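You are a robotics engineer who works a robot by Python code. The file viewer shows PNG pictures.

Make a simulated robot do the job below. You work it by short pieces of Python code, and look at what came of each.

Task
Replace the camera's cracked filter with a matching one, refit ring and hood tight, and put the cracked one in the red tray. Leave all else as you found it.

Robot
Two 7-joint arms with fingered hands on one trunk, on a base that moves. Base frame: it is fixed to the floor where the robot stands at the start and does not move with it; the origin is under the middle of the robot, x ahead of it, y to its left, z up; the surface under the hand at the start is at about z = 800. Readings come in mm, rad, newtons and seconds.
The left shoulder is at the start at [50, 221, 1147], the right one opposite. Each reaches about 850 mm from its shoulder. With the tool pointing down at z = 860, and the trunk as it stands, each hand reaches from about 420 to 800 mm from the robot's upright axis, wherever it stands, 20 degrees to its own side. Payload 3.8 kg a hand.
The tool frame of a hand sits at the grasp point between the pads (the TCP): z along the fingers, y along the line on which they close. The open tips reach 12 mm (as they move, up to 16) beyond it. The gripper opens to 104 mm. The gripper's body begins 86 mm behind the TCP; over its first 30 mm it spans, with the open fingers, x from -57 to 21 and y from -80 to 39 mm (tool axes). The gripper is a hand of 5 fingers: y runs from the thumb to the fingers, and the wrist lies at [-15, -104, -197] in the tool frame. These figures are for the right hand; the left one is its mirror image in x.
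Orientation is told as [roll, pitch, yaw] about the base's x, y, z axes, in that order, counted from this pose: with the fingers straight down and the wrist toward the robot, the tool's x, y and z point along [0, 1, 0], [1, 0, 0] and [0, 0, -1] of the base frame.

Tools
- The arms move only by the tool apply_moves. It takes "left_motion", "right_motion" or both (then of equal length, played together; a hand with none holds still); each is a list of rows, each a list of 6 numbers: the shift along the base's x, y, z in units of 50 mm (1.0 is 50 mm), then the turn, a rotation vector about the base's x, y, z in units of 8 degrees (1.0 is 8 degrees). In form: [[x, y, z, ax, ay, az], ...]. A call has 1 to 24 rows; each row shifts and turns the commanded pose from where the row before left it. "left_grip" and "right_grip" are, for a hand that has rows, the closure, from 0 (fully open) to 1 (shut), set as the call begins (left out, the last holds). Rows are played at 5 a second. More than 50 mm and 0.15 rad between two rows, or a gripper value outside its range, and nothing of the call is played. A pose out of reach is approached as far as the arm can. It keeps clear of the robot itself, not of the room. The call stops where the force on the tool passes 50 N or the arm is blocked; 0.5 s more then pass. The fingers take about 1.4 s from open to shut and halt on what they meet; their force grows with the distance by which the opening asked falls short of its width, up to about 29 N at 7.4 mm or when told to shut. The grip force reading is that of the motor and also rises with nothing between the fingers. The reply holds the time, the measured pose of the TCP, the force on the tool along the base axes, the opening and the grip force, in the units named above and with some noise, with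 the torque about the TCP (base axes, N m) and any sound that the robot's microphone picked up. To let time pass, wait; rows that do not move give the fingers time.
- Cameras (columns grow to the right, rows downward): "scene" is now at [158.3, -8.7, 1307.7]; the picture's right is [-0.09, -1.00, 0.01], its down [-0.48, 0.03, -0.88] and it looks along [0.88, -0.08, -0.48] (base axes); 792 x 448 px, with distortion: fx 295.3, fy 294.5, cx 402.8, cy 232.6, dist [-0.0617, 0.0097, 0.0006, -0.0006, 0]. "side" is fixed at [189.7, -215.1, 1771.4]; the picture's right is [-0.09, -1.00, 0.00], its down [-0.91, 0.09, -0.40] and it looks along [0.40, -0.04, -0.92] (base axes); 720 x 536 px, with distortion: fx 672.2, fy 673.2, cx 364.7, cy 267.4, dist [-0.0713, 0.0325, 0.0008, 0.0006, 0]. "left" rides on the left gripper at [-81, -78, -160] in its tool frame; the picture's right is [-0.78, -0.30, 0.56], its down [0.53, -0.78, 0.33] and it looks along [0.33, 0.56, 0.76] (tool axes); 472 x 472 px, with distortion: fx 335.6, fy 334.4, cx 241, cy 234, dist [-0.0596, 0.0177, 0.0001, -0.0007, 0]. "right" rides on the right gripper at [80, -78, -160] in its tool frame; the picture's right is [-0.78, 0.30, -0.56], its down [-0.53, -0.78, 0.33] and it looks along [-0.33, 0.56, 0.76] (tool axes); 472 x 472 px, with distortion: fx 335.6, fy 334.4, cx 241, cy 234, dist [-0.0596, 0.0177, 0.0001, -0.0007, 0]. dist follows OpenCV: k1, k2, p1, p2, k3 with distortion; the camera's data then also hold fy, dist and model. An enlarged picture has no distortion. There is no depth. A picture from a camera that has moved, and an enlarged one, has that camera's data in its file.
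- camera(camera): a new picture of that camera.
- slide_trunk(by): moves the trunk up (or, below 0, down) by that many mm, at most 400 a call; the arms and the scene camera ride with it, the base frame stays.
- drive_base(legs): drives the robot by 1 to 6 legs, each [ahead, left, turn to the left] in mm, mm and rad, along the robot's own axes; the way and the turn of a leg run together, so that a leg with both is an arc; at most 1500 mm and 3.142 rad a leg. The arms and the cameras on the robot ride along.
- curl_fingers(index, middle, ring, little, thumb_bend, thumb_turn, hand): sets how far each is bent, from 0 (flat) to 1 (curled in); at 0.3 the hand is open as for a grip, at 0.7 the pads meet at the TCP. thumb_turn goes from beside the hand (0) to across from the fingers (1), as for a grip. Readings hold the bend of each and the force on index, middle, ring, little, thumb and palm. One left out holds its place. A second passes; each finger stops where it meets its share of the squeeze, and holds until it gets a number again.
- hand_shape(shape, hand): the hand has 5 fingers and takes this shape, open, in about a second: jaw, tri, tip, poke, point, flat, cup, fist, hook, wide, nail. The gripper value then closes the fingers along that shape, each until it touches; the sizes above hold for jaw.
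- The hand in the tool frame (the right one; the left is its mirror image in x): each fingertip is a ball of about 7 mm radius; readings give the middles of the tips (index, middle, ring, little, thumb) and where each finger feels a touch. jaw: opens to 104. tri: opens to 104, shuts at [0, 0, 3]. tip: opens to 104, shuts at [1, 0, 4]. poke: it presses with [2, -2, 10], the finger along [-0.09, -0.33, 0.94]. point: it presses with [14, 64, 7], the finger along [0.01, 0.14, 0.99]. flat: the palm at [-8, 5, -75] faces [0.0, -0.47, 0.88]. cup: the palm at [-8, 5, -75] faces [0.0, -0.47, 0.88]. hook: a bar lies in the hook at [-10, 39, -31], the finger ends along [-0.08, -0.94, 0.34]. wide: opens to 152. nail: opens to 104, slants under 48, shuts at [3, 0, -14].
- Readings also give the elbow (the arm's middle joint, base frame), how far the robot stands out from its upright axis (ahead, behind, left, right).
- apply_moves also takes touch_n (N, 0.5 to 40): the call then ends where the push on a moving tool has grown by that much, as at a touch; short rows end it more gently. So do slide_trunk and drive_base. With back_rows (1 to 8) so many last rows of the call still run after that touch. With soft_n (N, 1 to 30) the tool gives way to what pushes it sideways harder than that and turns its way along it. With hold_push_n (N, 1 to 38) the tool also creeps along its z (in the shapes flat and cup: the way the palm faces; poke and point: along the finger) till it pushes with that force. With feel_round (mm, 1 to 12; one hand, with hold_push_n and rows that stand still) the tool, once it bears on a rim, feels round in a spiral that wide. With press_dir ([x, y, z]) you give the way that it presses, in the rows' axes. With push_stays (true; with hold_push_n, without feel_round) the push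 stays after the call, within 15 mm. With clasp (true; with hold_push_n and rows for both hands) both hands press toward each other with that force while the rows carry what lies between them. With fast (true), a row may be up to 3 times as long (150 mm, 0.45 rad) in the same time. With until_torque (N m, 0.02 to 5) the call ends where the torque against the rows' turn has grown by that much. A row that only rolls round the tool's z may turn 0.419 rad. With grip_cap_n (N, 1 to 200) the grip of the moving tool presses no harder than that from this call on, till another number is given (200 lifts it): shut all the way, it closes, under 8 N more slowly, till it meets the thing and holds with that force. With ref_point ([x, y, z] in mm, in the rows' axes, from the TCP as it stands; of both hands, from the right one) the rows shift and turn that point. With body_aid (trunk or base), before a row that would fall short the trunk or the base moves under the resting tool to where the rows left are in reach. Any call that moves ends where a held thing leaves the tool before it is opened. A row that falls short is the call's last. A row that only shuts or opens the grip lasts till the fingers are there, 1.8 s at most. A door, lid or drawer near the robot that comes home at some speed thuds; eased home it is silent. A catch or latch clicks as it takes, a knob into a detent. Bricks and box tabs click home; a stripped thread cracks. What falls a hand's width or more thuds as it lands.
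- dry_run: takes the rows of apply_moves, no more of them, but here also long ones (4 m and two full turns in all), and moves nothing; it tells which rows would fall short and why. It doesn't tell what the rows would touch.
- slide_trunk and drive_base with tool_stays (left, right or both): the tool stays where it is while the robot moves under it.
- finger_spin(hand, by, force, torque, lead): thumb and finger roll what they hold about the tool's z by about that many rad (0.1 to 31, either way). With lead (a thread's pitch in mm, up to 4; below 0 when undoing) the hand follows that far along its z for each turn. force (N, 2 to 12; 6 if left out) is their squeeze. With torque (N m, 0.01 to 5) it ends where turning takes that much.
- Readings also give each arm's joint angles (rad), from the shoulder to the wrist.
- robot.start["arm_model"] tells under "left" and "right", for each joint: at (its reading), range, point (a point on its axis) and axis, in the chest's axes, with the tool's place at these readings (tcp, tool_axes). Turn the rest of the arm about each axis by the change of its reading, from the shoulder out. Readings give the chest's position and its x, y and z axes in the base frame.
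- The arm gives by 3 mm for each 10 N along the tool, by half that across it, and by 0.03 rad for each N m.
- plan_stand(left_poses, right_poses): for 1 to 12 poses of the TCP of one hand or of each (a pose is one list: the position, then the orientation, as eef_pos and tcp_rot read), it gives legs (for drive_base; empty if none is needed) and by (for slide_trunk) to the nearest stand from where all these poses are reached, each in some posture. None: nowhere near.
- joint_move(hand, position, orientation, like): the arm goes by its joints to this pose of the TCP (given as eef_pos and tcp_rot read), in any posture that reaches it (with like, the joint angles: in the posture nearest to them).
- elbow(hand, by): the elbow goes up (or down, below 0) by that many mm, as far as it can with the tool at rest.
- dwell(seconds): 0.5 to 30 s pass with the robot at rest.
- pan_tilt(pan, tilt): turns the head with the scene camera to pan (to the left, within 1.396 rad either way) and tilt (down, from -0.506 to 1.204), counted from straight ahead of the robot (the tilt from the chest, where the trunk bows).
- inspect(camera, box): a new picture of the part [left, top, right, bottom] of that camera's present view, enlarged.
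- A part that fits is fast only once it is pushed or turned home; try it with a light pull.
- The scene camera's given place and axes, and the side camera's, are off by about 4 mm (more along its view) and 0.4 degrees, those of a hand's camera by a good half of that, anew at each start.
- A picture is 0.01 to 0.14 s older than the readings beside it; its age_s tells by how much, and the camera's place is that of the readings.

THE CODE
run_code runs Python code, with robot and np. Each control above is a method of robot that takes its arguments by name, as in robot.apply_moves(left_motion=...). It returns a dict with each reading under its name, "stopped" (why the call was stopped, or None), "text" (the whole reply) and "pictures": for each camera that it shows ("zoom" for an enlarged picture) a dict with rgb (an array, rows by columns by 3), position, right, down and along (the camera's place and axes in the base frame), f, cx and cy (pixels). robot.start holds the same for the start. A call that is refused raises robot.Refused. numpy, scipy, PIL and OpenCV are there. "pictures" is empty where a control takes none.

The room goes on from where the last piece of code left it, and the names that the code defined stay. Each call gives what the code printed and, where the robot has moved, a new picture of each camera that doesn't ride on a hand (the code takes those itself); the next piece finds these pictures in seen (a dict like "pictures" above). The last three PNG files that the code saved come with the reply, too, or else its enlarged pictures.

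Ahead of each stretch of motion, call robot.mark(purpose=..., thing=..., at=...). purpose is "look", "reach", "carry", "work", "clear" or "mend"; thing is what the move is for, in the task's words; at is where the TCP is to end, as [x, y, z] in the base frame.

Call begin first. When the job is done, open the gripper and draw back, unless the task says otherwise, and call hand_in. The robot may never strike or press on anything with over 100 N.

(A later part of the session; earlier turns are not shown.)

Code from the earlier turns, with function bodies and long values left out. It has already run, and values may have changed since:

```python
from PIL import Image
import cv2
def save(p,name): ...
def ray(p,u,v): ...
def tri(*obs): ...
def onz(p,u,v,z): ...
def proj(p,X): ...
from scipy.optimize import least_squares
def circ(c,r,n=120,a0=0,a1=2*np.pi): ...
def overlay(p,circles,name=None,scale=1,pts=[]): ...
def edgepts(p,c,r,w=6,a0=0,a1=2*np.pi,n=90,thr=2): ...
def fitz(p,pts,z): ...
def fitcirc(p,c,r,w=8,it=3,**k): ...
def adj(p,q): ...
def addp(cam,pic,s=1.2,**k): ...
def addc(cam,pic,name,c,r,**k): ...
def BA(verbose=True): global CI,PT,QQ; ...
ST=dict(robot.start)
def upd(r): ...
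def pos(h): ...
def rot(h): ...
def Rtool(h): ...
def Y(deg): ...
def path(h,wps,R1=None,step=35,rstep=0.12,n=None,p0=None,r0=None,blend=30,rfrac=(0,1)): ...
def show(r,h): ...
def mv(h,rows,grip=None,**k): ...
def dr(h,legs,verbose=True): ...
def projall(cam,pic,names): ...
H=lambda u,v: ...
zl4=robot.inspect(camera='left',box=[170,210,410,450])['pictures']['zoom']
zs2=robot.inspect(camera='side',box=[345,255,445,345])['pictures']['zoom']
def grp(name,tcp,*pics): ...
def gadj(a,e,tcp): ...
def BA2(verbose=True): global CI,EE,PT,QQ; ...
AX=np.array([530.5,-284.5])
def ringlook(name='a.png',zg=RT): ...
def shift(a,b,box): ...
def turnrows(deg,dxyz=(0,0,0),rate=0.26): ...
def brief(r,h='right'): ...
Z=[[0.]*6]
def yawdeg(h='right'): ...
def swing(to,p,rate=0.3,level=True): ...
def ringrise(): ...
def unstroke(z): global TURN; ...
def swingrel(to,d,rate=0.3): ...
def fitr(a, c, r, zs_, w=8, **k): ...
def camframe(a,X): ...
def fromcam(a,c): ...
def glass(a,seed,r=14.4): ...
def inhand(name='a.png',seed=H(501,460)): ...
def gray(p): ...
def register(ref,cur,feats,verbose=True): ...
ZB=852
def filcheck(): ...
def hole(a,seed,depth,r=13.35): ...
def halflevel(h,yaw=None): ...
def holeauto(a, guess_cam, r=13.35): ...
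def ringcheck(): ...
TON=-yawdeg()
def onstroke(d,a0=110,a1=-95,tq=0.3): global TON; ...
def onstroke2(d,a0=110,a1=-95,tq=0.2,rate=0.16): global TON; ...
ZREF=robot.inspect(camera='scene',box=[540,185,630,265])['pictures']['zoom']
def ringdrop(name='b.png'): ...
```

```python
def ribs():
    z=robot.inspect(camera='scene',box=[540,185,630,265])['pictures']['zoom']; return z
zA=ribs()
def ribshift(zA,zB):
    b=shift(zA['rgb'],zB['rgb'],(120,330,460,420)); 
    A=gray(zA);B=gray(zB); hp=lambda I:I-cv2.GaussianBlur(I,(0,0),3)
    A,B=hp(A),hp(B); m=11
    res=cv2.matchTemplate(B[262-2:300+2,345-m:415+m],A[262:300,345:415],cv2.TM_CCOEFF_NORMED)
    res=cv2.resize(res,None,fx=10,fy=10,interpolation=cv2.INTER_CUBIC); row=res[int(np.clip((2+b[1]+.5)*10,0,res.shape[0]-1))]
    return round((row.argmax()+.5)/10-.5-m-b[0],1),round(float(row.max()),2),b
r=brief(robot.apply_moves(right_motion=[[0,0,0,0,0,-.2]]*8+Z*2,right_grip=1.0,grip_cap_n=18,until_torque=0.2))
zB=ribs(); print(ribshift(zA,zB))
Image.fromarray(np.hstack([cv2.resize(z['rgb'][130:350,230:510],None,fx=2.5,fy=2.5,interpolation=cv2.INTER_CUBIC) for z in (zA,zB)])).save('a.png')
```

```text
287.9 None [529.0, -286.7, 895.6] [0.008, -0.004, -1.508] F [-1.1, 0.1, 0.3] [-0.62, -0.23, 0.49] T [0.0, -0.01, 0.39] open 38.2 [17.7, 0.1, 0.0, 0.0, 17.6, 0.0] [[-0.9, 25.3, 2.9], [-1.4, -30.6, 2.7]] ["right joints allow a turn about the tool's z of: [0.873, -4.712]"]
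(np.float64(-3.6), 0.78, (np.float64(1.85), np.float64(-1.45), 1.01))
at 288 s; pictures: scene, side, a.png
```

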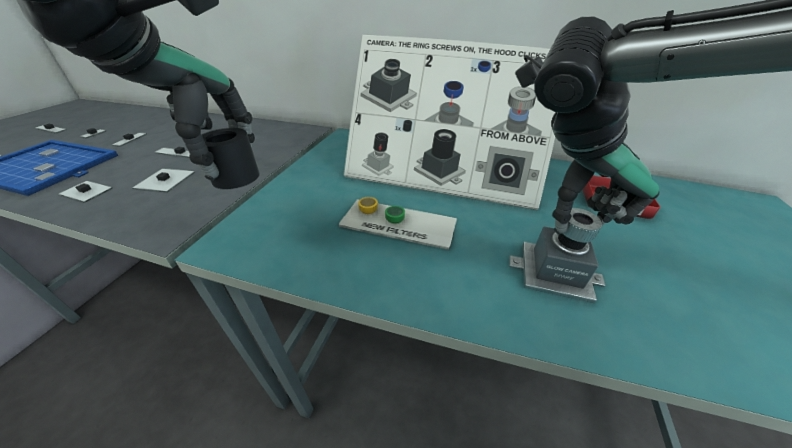

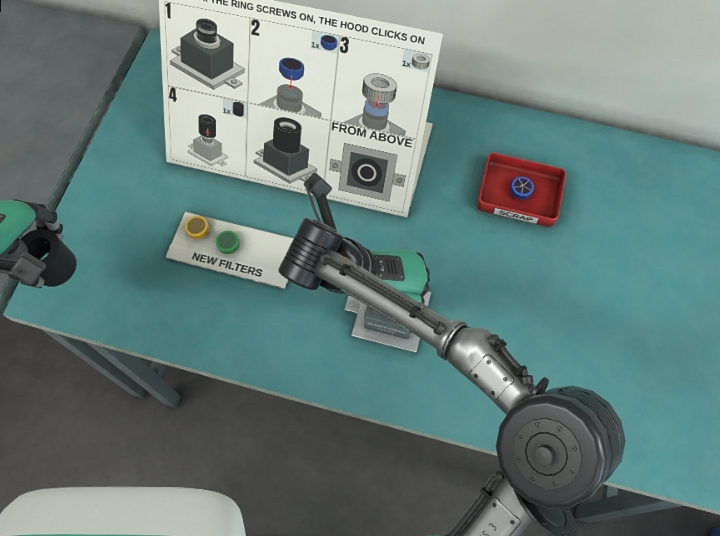

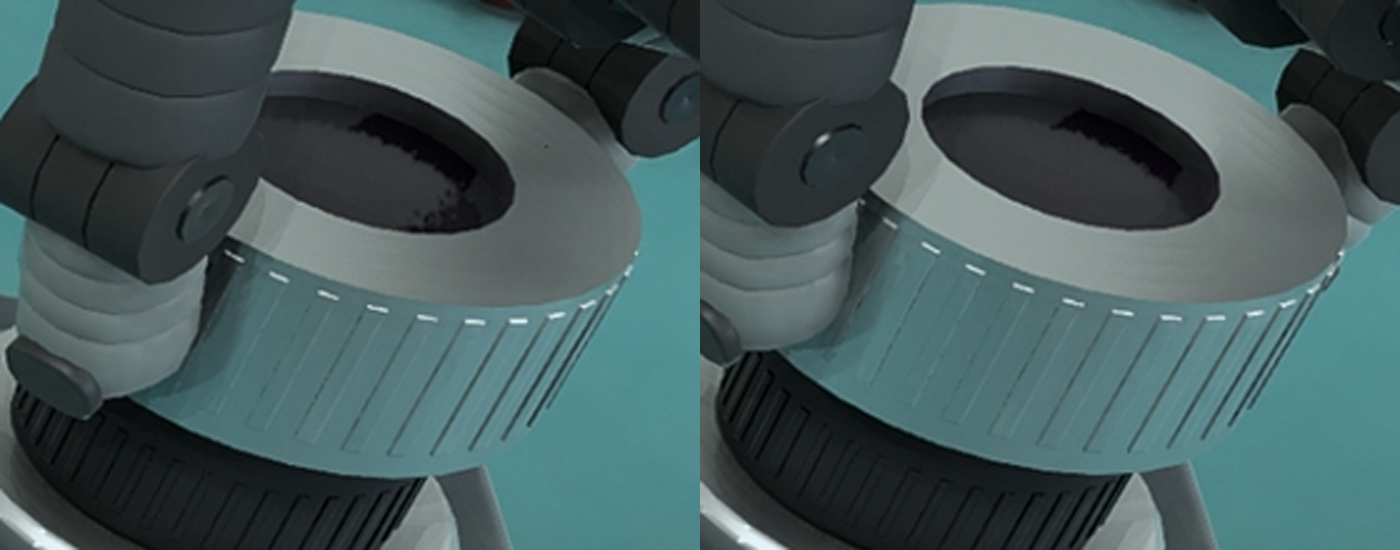

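```python
r=brief(robot.apply_moves(right_motion=[[0,0,0,0,0,-.17]]*3+Z*2,until_torque=0.2))
zC=ribs(); print(ribshift(zB,zC)); print(ST.get('right_touch'))
Image.fromarray(np.hstack([cv2.resize(z['rgb'][130:350,230:510],None,fx=2.5,fy=2.5,interpolation=cv2.INTER_CUBIC) for z in (zB,zC)])).save('a.png')
```

```text
289.0 None [529.1, -286.5, 895.8] [0.004, -0.005, -1.573] F [-2.1, -1.8, 0.1] [-1.65, -0.68, -0.22] T [-0.04, -0.02, 0.44] open 38.2 [18.5, 0.0, 0.0, 0.0, 17.5, 0.0] [[0.2, 27.5, 3.8], [-1.9, -29.5, 3.2]] ["right joints allow a turn about the tool's z of: [0.698, -4.712]"]
(np.float64(-6.4), 0.68, (np.float64(-0.15), np.float64(-0.25), 1.0))
[[0.8, 23.4, 4.1], None, None, None, [0.0, -25.1, 3.5]]
at 289 s; pictures: scene, side, a.png
```

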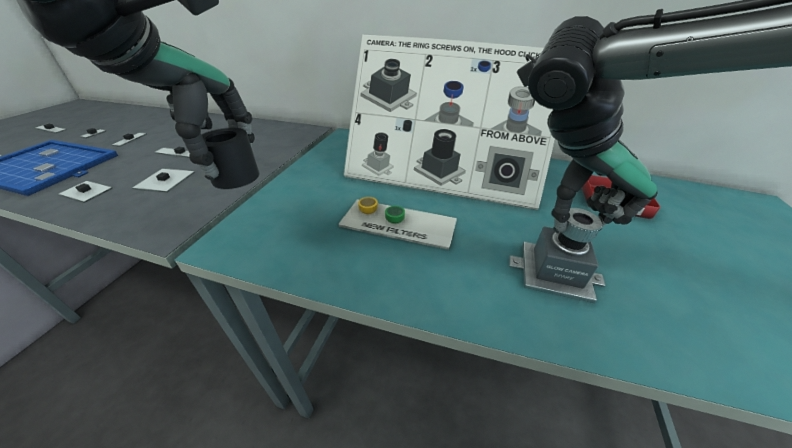

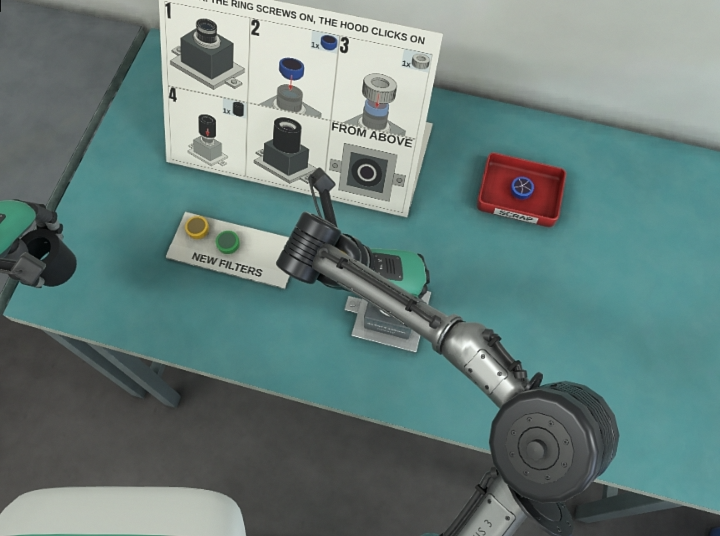

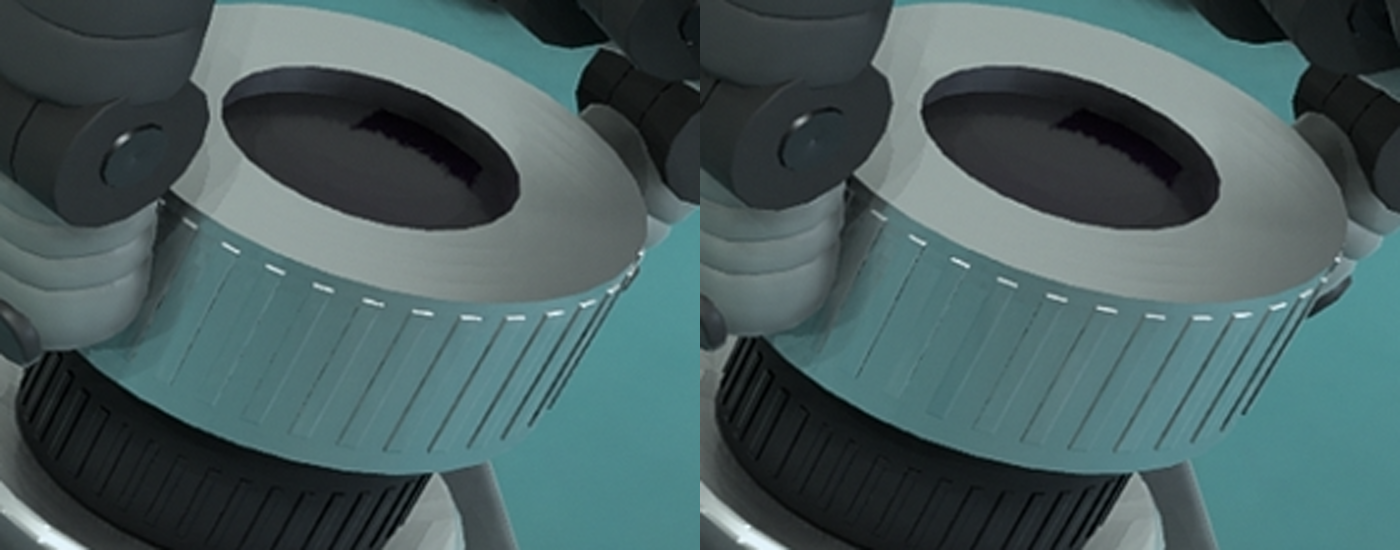

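```python
robot.mark(purpose='clear',thing='ring',at=[450,-520,960])
p=pos('right')
rows=path('right',[[p[0],p[1],965],[450,-520,960]],Y(-15),blend=45,step=32,rstep=.135,rfrac=(.1,1))
print(len(rows),robot.dry_run(right_motion=rows)['text'].split('\n')[0])
r=brief(robot.apply_moves(right_motion=Z+rows,right_grip=0.25))
zs4=robot.inspect(camera='side',box=[345,255,445,345])['pictures']['zoom']; save(zs4,'a.png')
for nm,z in (('before',zs2),('now',zs4)):
    a=adj(z,QQ['side']); print(nm,fitcirc(a,[*AX,904.8],24.5,w=4),fitcirc(a,[*AX,904.8],13.35,w=3))
save(robot.inspect(camera='scene',box=[540,195,630,275])['pictures']['zoom'],'b.png')
print(ST['left_eef_pos'],ST['left_tcp_rot'],ST['left_finger forces'],ST['left_fingertips'],ST['chest position'])
L4=robot.inspect(camera='left',box=[170,210,410,450])['pictures']['zoom']
Image.fromarray(np.hstack([zl4['rgb'],L4['rgb']])).resize((1416,708),Image.BICUBIC).save('c.png')
```

```text
13 every row is in reach
293.4 None [451.5, -518.9, 960.8] [0.003, 0.0, -0.282] F [-0.1, 0.2, -0.4] None T [-0.01, 0.03, 0.02] open 80.1 [0.0, 0.1, 0.0, 0.1, 0.0, 0.0] [[0.0, 45.3, 4.5], [0.2, -47.5, 3.8]] ["right joints allow a turn about the tool's z of: [0.873, -2.094]"]
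before (array([ 530.68, -284.22,  904.8 ]), np.float64(24.42), np.float64(0.06), 85) (array([ 530.67, -284.22,  904.8 ]), np.float64(13.35), np.float64(0.05), 90)
now (array([ 530.63, -284.2 ,  904.8 ]), np.float64(24.43), np.float64(0.06), 85) (array([ 530.65, -284.22,  904.8 ]), np.float64(13.36), np.float64(0.05), 90)
[594.0, 179.0, 970.5] [-0.002, 0.0, -0.173] [14.8, 14.3, 0.1, 0.0, 27.2, 0.1] [[-9.0, 30.6, 3.4], [9.2, 28.6, 4.4], [25.2, -4.2, -65.1], [36.9, -5.7, -71.2], [0.5, -33.7, 2.6]] [66.3, -0.1, 1006.9]
at 293 s; pictures: scene, side, a.png, b.png, c.png
```

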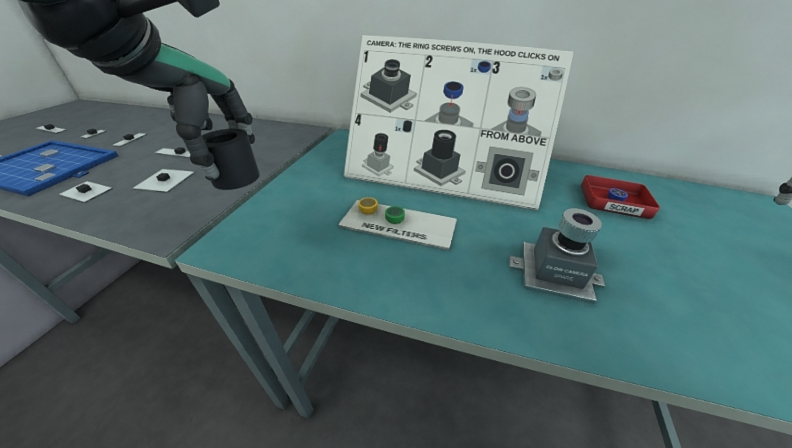

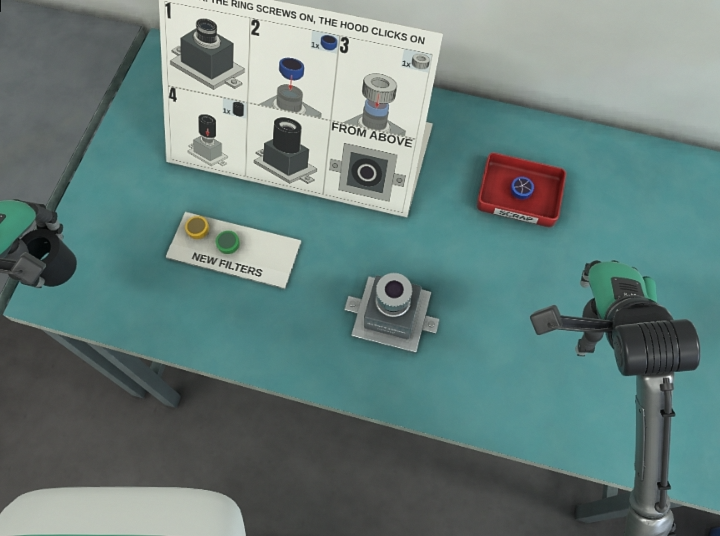

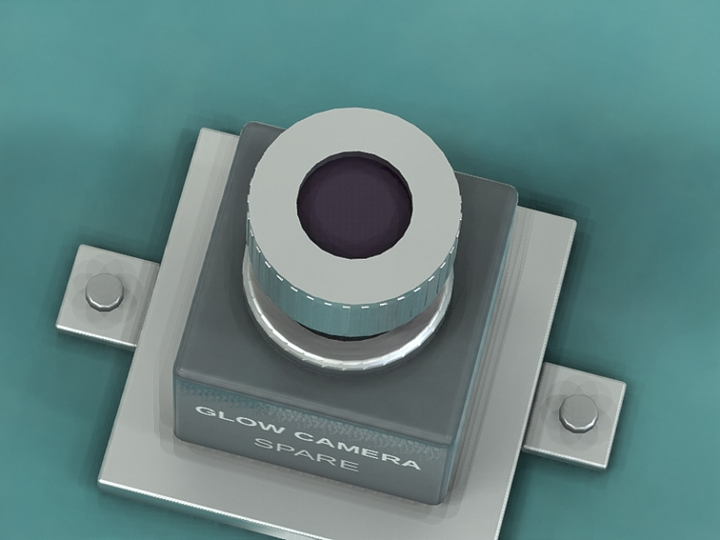

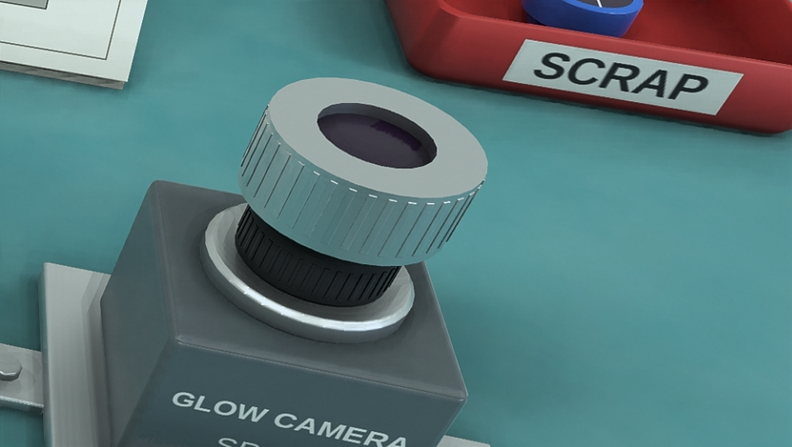

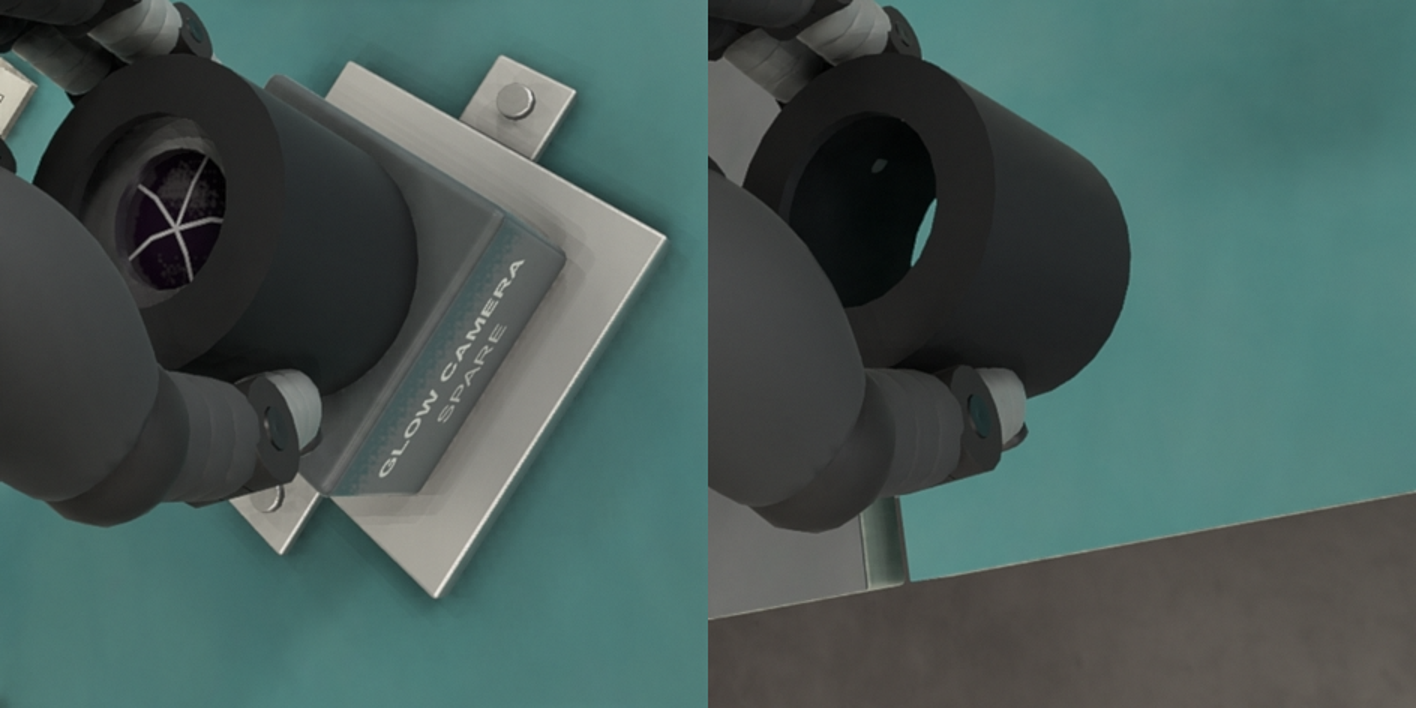

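```python
robot.mark(purpose='carry',thing='hood',at=[532.9,-283.5,887])
rows=path('left',[[532.9,-283.5,975],[532.9,-283.5,950]],Y(-50),blend=40,step=36,rfrac=(0,.92))
print(len(rows),robot.dry_run(left_motion=rows+[[0,0,-.65,0,0,0]]*2)['text'].split('\n')[0])
```

```text
15 every row is in reach
at 293 s; pictures: scene, side
```

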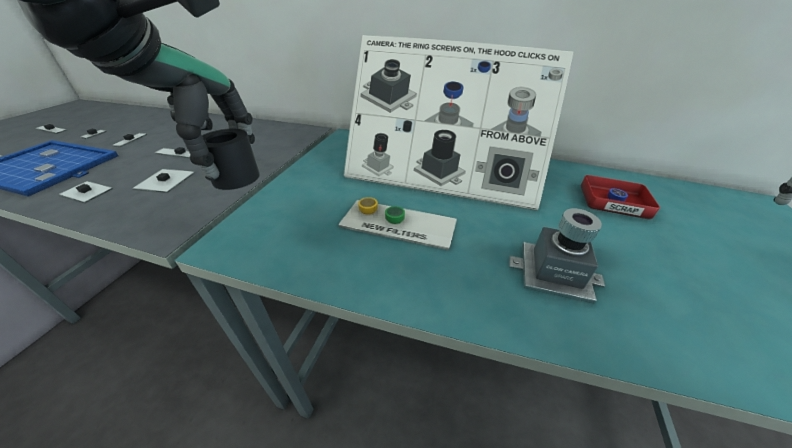

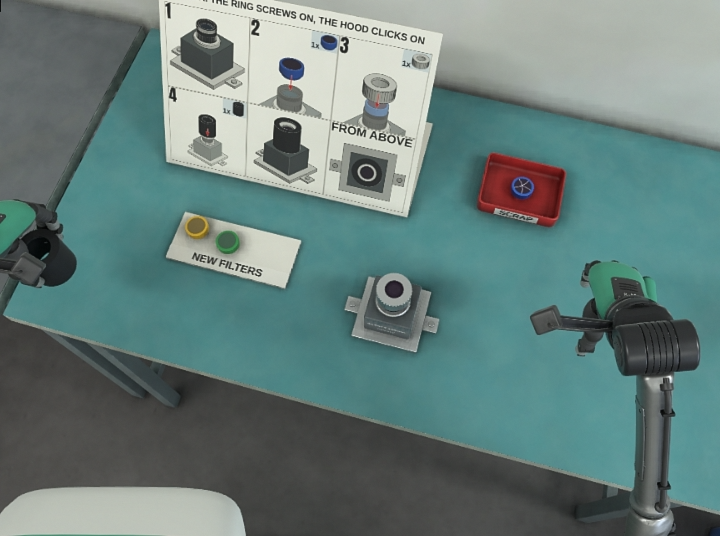

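```python
r=brief(robot.apply_moves(left_motion=rows),'left')
L5=robot.inspect(camera='left',box=[170,210,410,450])['pictures']['zoom']
al4=adj(zl4,QQ['left'])
Q=lambda u,v:((u+.5)/1.5-.5,(v+.5)/1.5-.5)
FL4=[(*Q(350,62),806),(*Q(666,238),806),(*Q(436,597),806),(*Q(500,56),803),(*Q(576,92),803),(*Q(515,100),806),(*Q(281,553),803),(*Q(538,160),804),(*Q(461,119),804),(*Q(500,213),ZB),(*Q(565,257),810),(*Q(510,270),830),(*Q(390,460),830),(*Q(330,495),ZB)]
cl=register(al4,adj(L5,QQ['left']),FL4)
save(L5,'a.png')
zz=robot.inspect(camera='scene',box=[530,165,640,275])['pictures']['zoom']; save(zz,'b.png')
```

```text
296.8 None [532.9, -283.1, 947.3] [0.002, -0.004, -0.873] F [-0.6, 0.0, -0.7] None T [0.02, -0.03, 0.02] open 41.5 [14.6, 13.7, 0.1, 0.0, 26.7, 0.0] [[-9.0, 30.6, 3.4], [0.5, -33.7, 2.6]] ["left joints allow a turn about the tool's z of: [0.524, -0.349]"]
reg [0.5  0.95 0.7 ] [ 0.002   0.0056 -0.0015] 12 res [0.38 0.26 0.12 0.17 0.22 0.07 0.31 0.35 0.08 0.29 1.06 1.45]
at 297 s; pictures: scene, side, a.png, b.png
```

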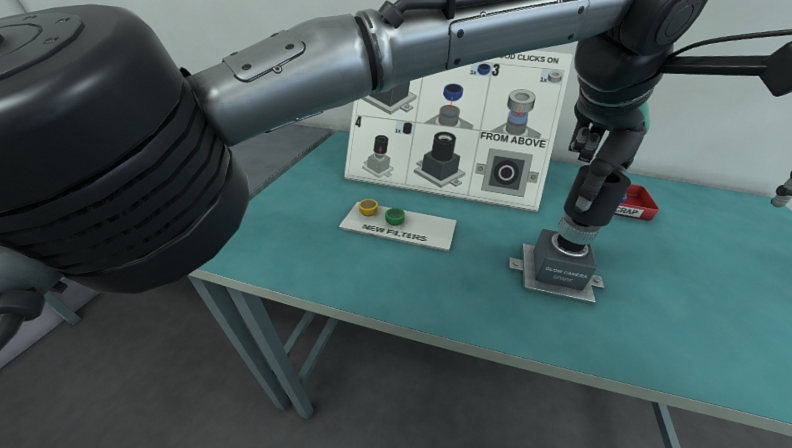

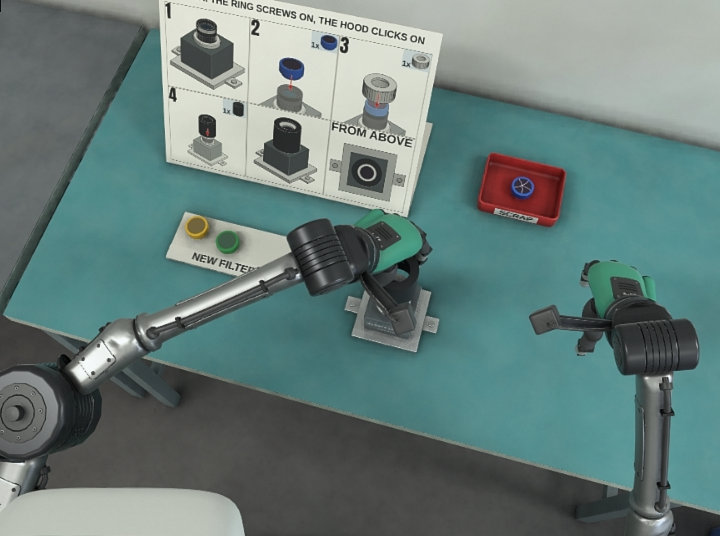

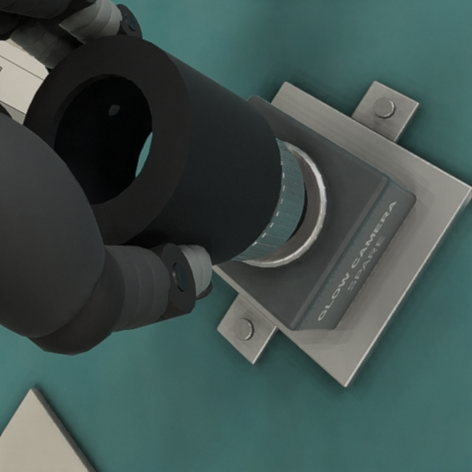

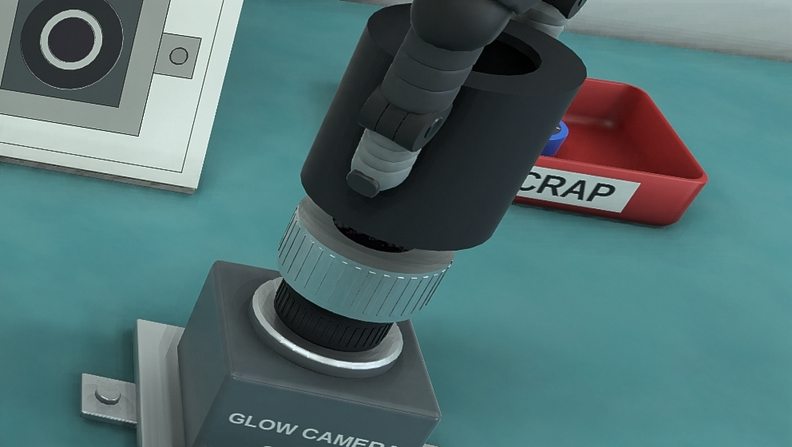

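```python
def arcfit(a,c,r,a0,a1,w=4,thr=2):
    c=np.array(c,float)
    for i in range(3):
        pts=edgepts(a,c,r,w=w if i==0 else 3,a0=a0,a1=a1,n=60,thr=thr)
        X=np.array([onz(a,u,v,c[2]) for u,v in pts])[:,:2]
        s=least_squares(lambda q:np.linalg.norm(X-q,axis=1)-r,c[:2],loss='soft_l1',f_scale=.1); c[:2]=s.x
    return c.round(2),round(float(np.median(abs(s.fun))),2),len(pts)
RH=29.45
t0=onz(al4,*Q(160,212),913.5)
top0=arcfit(al4,t0,RH,np.radians(170),np.radians(330),w=8); print('ref top',top0)
for zb in (852,853.5,855): print('ref bottom',arcfit(al4,[*top0[0][:2],zb],RH,np.radians(150),np.radians(250),w=6))
overlay(al4,[(top0[0],RH),([*top0[0][:2],853.5],RH),(top0[0],17.9)],'a.png',2);
```

```text
ref top (array([ 531.15, -284.27,  913.5 ]), 0.05, 46)
ref bottom (array([ 530.38, -282.31,  852.  ]), 0.17, 35)
ref bottom (array([ 532.79, -284.54,  853.5 ]), 0.09, 57)
ref bottom (array([ 532.16, -284.38,  855.  ]), 0.08, 58)
at 297 s; pictures: a.png
```

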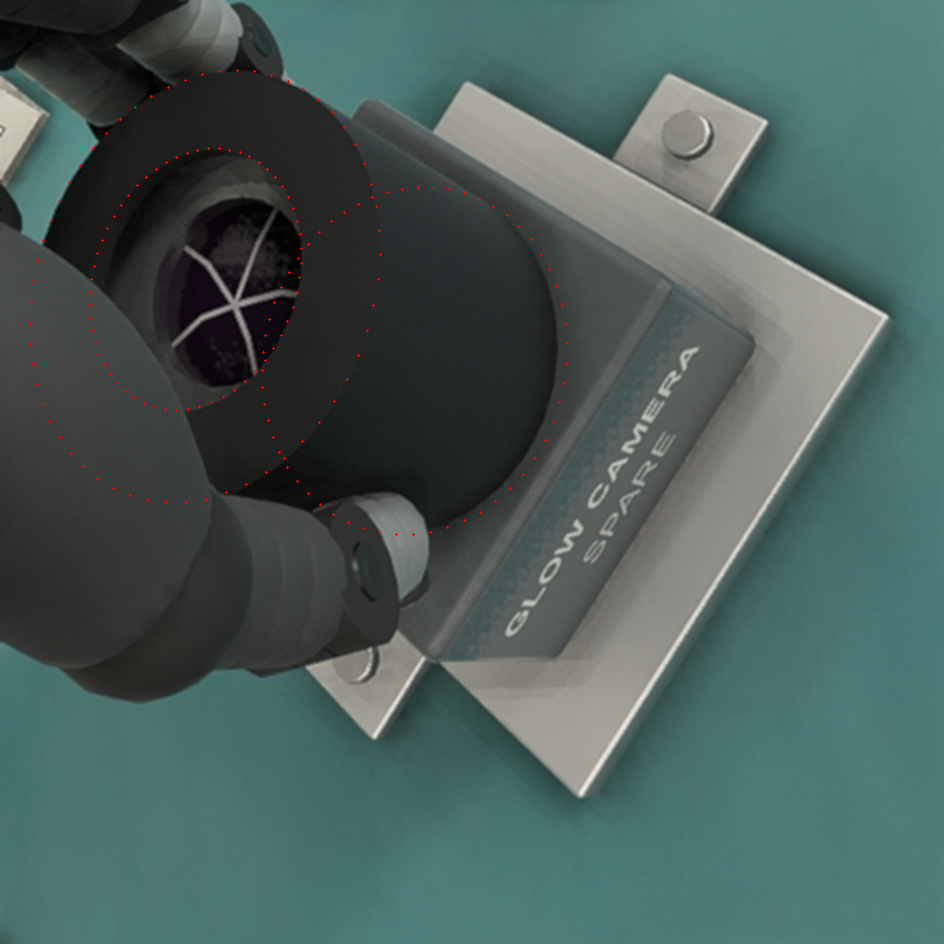

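```python
HH=56.6
bot0=arcfit(al4,[531.3,-284.2,913.5-HH],RH,np.radians(150),np.radians(250),w=4); print(top0,bot0)
CT=camframe(al4,top0[0]); CB=camframe(al4,bot0[0])
FL4=[(*Q(350,62),806),(*Q(666,238),806),(*Q(436,597),806),(*Q(500,56),803),(*Q(576,92),803),(*Q(515,100),806),(*Q(281,553),803),(*Q(538,160),804),(*Q(461,119),804),(*Q(500,213),855),(*Q(565,257),808)]
def hoodcheck():
    z=robot.inspect(camera='left',box=[170,210,410,450])['pictures']['zoom']
    c=register(al4,adj(z,QQ['left']),FL4)
    t=arcfit(c,fromcam(c,CT),RH,np.radians(170),np.radians(330),w=5)
    b=arcfit(c,fromcam(c,CB)+[-.8,-.3,0],RH,np.radians(150),np.radians(250),w=5)
    print('top',t,(top0[0]-t[0]).round(2),'bottom',b,(bot0[0]-b[0]).round(2))
    overlay(c,[(t[0],RH),(b[0],RH)],'a.png',2)
    return top0[0]-t[0],bot0[0]-b[0],b[0]
dt,db,hb=hoodcheck()
a=adj(zz,QQ['scene'])
rb=arcfit(a,[*AX,904.8-21],24.5,np.radians(80),np.radians(230),w=10); print('scene ring bottom',rb)
hbz=arcfit(a,[*AX,hb[2]],RH,np.radians(70),np.radians(240),w=12); print('scene hood bottom',hbz)
overlay(a,[(rb[0],24.5),(hbz[0],RH),(rb[0]+[0,0,21],24.5)],'b.png');
```

```text
(array([ 531.15, -284.27,  913.5 ]), 0.05, 46) (array([ 531.34, -284.18,  856.9 ]), 0.08, 59)
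reg [0.02 1.09 0.62] [ 0.0005  0.0002 -0.0014] 10 res [0.11 0.13 0.03 0.14 0.16 0.21 0.13 0.41 0.08 0.19]
top (array([ 530.85, -284.7 ,  974.47]), 0.08, 42) [  0.3    0.43 -60.97] bottom (array([ 530.47, -284.59,  917.87]), 0.08, 60) [  0.87   0.41 -60.97]
scene ring bottom (array([ 528.64, -283.64,  883.8 ]), 0.12, 56)
scene hood bottom (array([ 529.32, -285.56,  917.87]), 0.11, 54)
at 297 s; pictures: a.png, b.png
```

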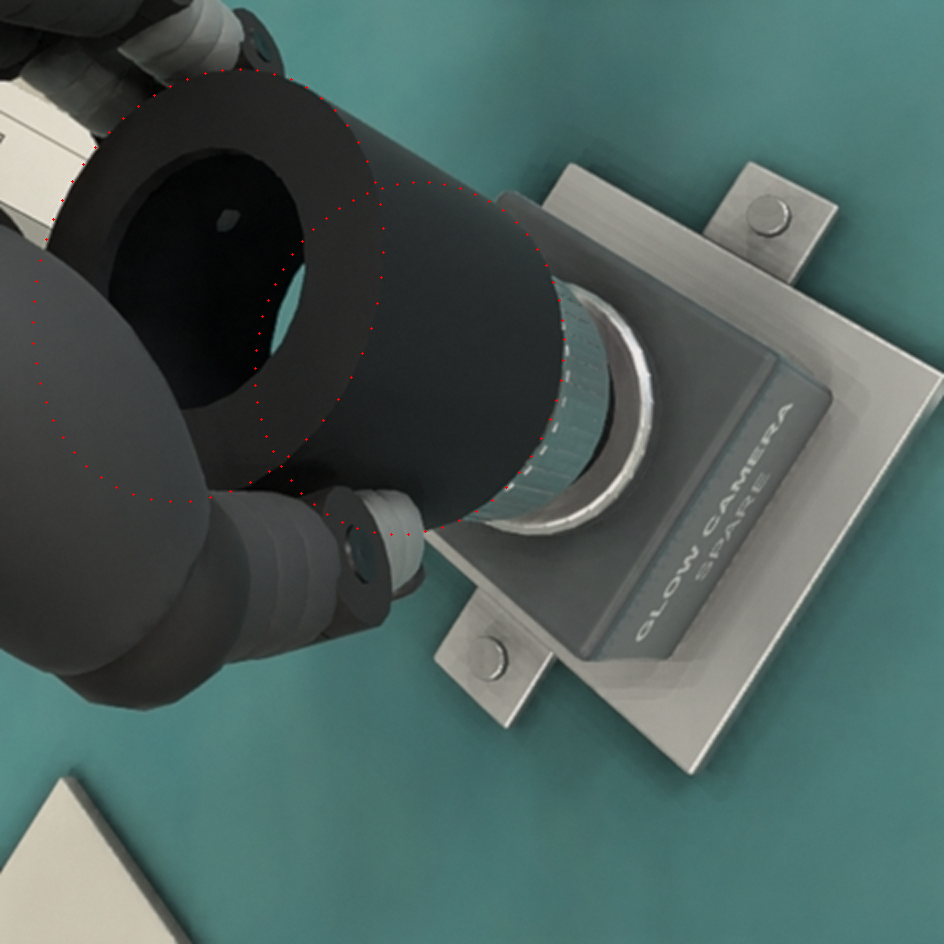

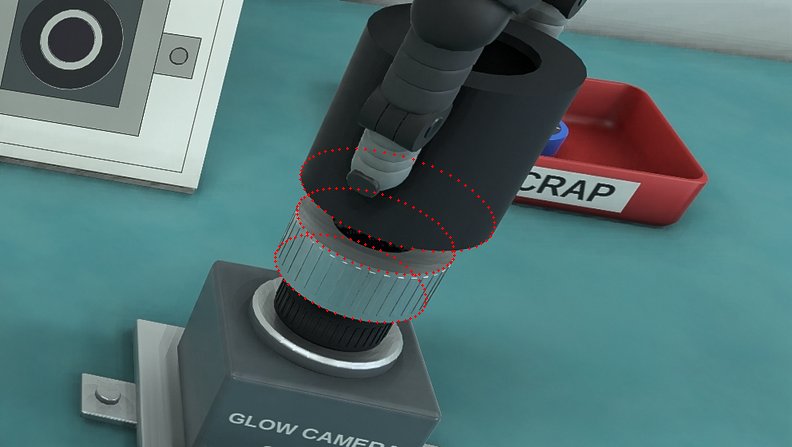

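```python
rows=[[.8/50,.5/50,-4/50,0,0,0]]+[[0,0,-4/50,0,0,0]]*3+[[0,0,-5/50,0,0,0]]*7+[[0,0,-2.5/50,0,0,0]]*4
r=brief(robot.apply_moves(left_motion=rows,touch_n=4),'left')
dt,db,hb=hoodcheck()
zz=robot.inspect(camera='scene',box=[525,185,635,295])['pictures']['zoom']; save(zz,'b.png')
```

```text
300.2 None [535.4, -282.3, 889.0] [0.002, -0.003, -0.873] F [-1.1, 0.8, 0.3] None T [0.01, 0.05, 0.01] open 41.5 [14.5, 13.3, 0.1, 0.1, 26.8, 0.0] [[-9.0, 30.6, 3.4], [0.5, -33.7, 2.6]] ["left joints allow a turn about the tool's z of: [0.698, -0.524]"]
reg [ 0.36 -0.2  -1.21] [ 0.0005  0.001  -0.0015] 11 res [0.08 0.07 0.06 0.09 0.18 0.1  0.03 0.29 0.32 0.04 0.06]
top (array([ 532.67, -284.02,  914.72]), 0.08, 44) [-1.52 -0.25 -1.22] bottom (array([ 532.1 , -284.21,  858.12]), 0.08, 58) [-0.76  0.03 -1.22]
at 300 s; pictures: scene, side, a.png, b.png
```

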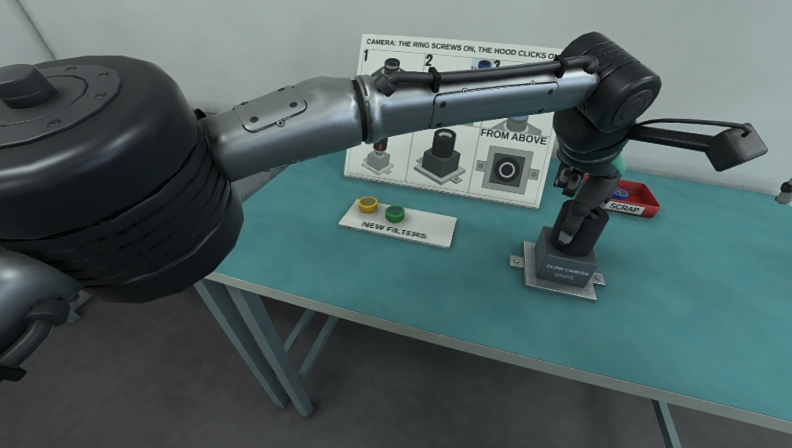

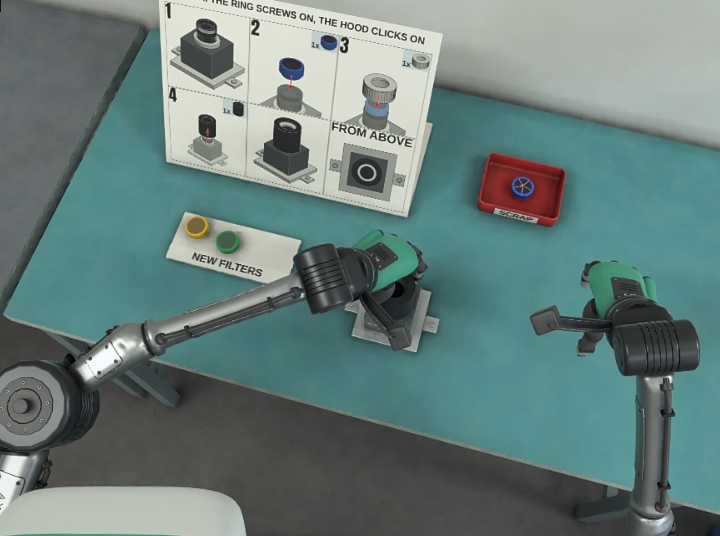

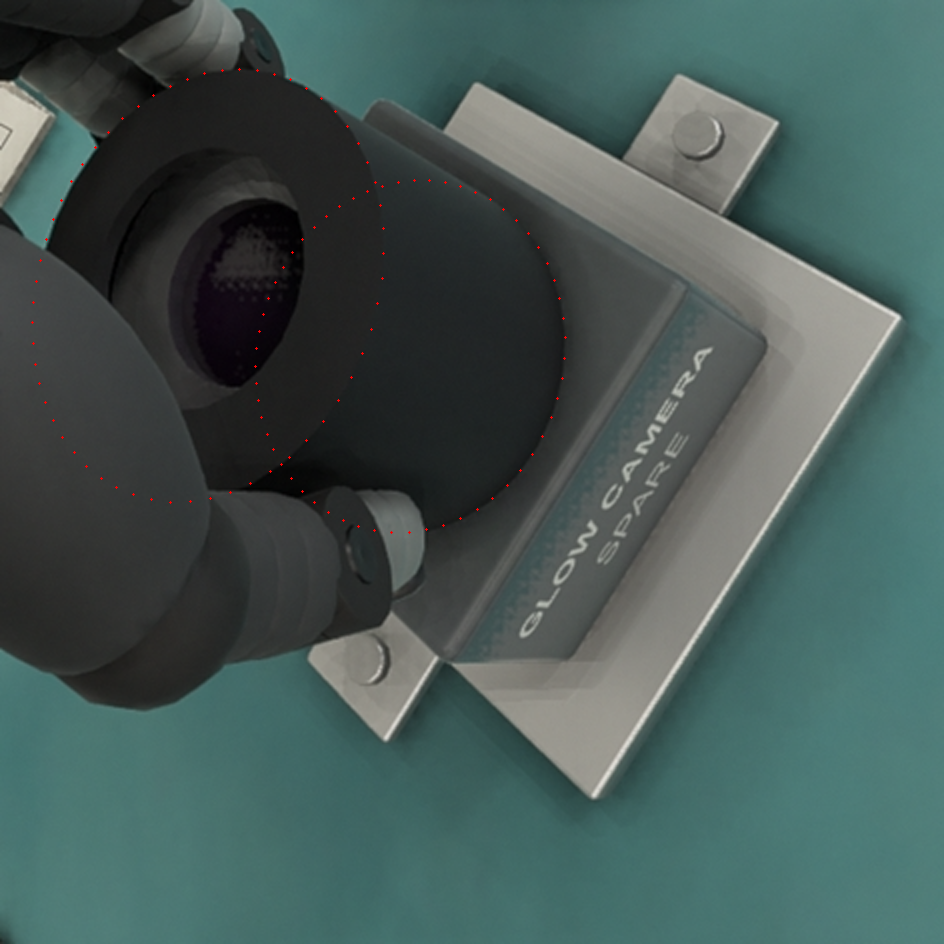

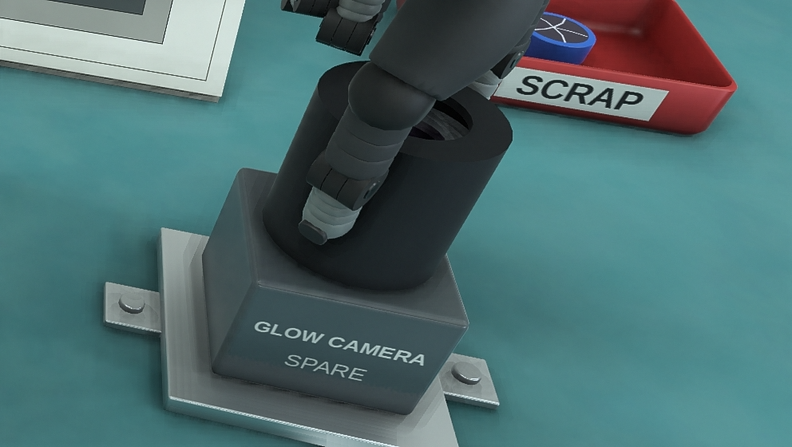

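```python
robot.mark(purpose='work',thing='hood',at=[533.5,-283,886])
r=brief(robot.apply_moves(left_motion=[[-1.0/50,0,-1.2/50,0,0,0]]+[[0,0,-1.2/50,0,0,0]]*7+Z*2,touch_n=20),'left')
dt,db,hb=hoodcheck()
```

```text
302.4 None [533.7, -282.5, 886.0] [-0.003, -0.008, -0.873] F [0.8, 0.0, 12.9] [0.07, -0.42, 13.46] T [0.03, 0.05, -0.01] open 41.6 [15.5, 14.8, 0.1, 0.1, 28.2, 0.0] [[-9.0, 30.6, 3.4], [0.5, -33.7, 2.6]] ["left joints allow a turn about the tool's z of: [0.698, -0.524]", 'heard: snap']
reg [-0.34  0.61  0.73] [ 0.001   0.0027 -0.0013] 11 res [0.05 0.13 0.05 0.12 0.19 0.11 0.03 0.33 0.29 0.06 0.22]
top (array([ 532.02, -284.6 ,  912.7 ]), 0.07, 43) [-0.87  0.33  0.8 ] bottom (array([ 531.78, -284.3 ,  856.1 ]), 0.08, 59) [-0.44  0.12  0.8 ]
at 302 s; pictures: scene, side, a.png
```

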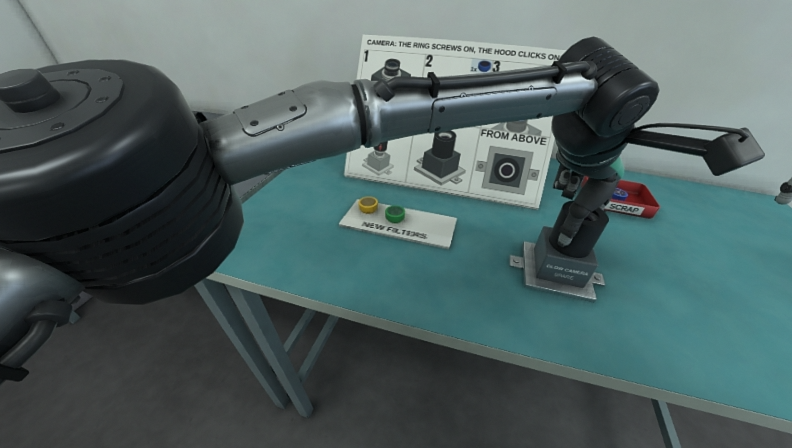

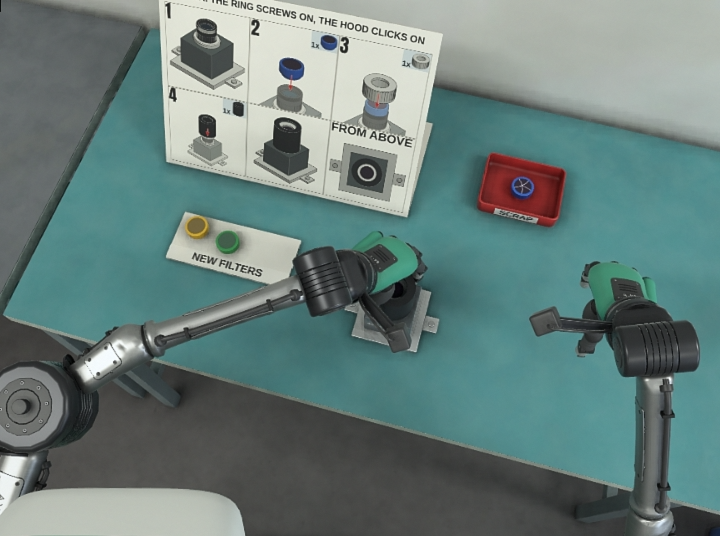

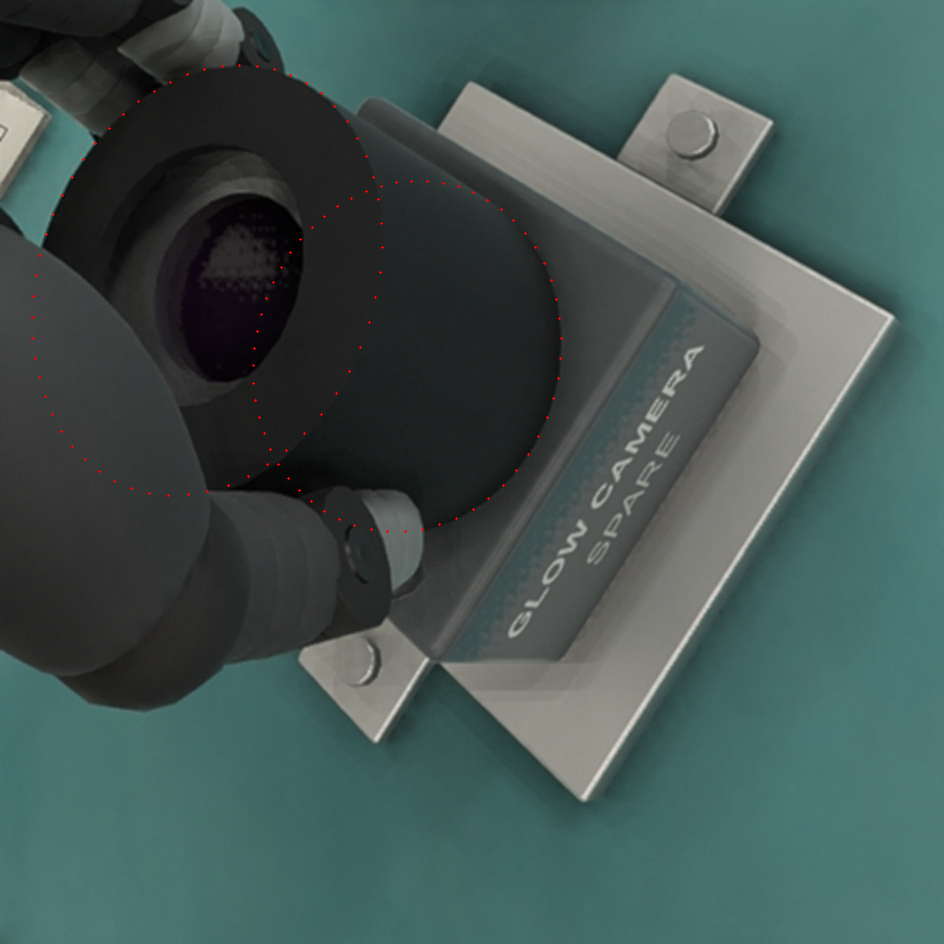

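```python
r=brief(robot.apply_moves(left_motion=[[0,0,2/50,0,0,0]]*3+Z*2),'left')
fz=r['left_mean force'][2]
r=brief(robot.apply_moves(left_motion=[[0,0,.7/50,0,0,0]]*5+Z*2,touch_n=max(2.5,fz+3)),'left')
dt,db,hb=hoodcheck()
```

```text
303.5 None [533.7, -282.7, 886.5] [-0.001, -0.006, -0.874] F [0.2, 2.9, 5.3] [-0.63, 2.56, 5.1] T [0.02, -0.01, 0.02] open 41.5 [14.3, 13.9, 0.0, 0.0, 28.9, 0.1] [[-9.0, 30.6, 3.4], [0.5, -33.7, 2.6]] ["left joints allow a turn about the tool's z of: [0.698, -0.524]"]
305.1 None [533.7, -282.6, 886.1] [-0.001, -0.004, -0.874] F [-1.6, 1.5, -3.8] [-1.32, 1.33, -3.21] T [-0.05, -0.03, -0.02] open 41.5 [14.5, 13.6, 0.0, 0.0, 28.4, 0.0] [[-9.0, 30.6, 3.4], [0.5, -33.7, 2.6]] ["left joints allow a turn about the tool's z of: [0.698, -0.524]"]
reg [ 0.53  0.83 -0.56] [ 0.0033 -0.0002  0.0017] 11 res [0.07 0.19 0.26 0.13 0.19 0.19 0.27 0.39 0.33 0.04 0.17]
top (array([ 531.08, -284.22,  913.55]), 0.07, 44) [ 0.07 -0.05 -0.05] bottom (array([ 531.29, -284.19,  856.95]), 0.08, 57) [ 0.05  0.01 -0.05]
at 305 s; pictures: scene, side, a.png
```

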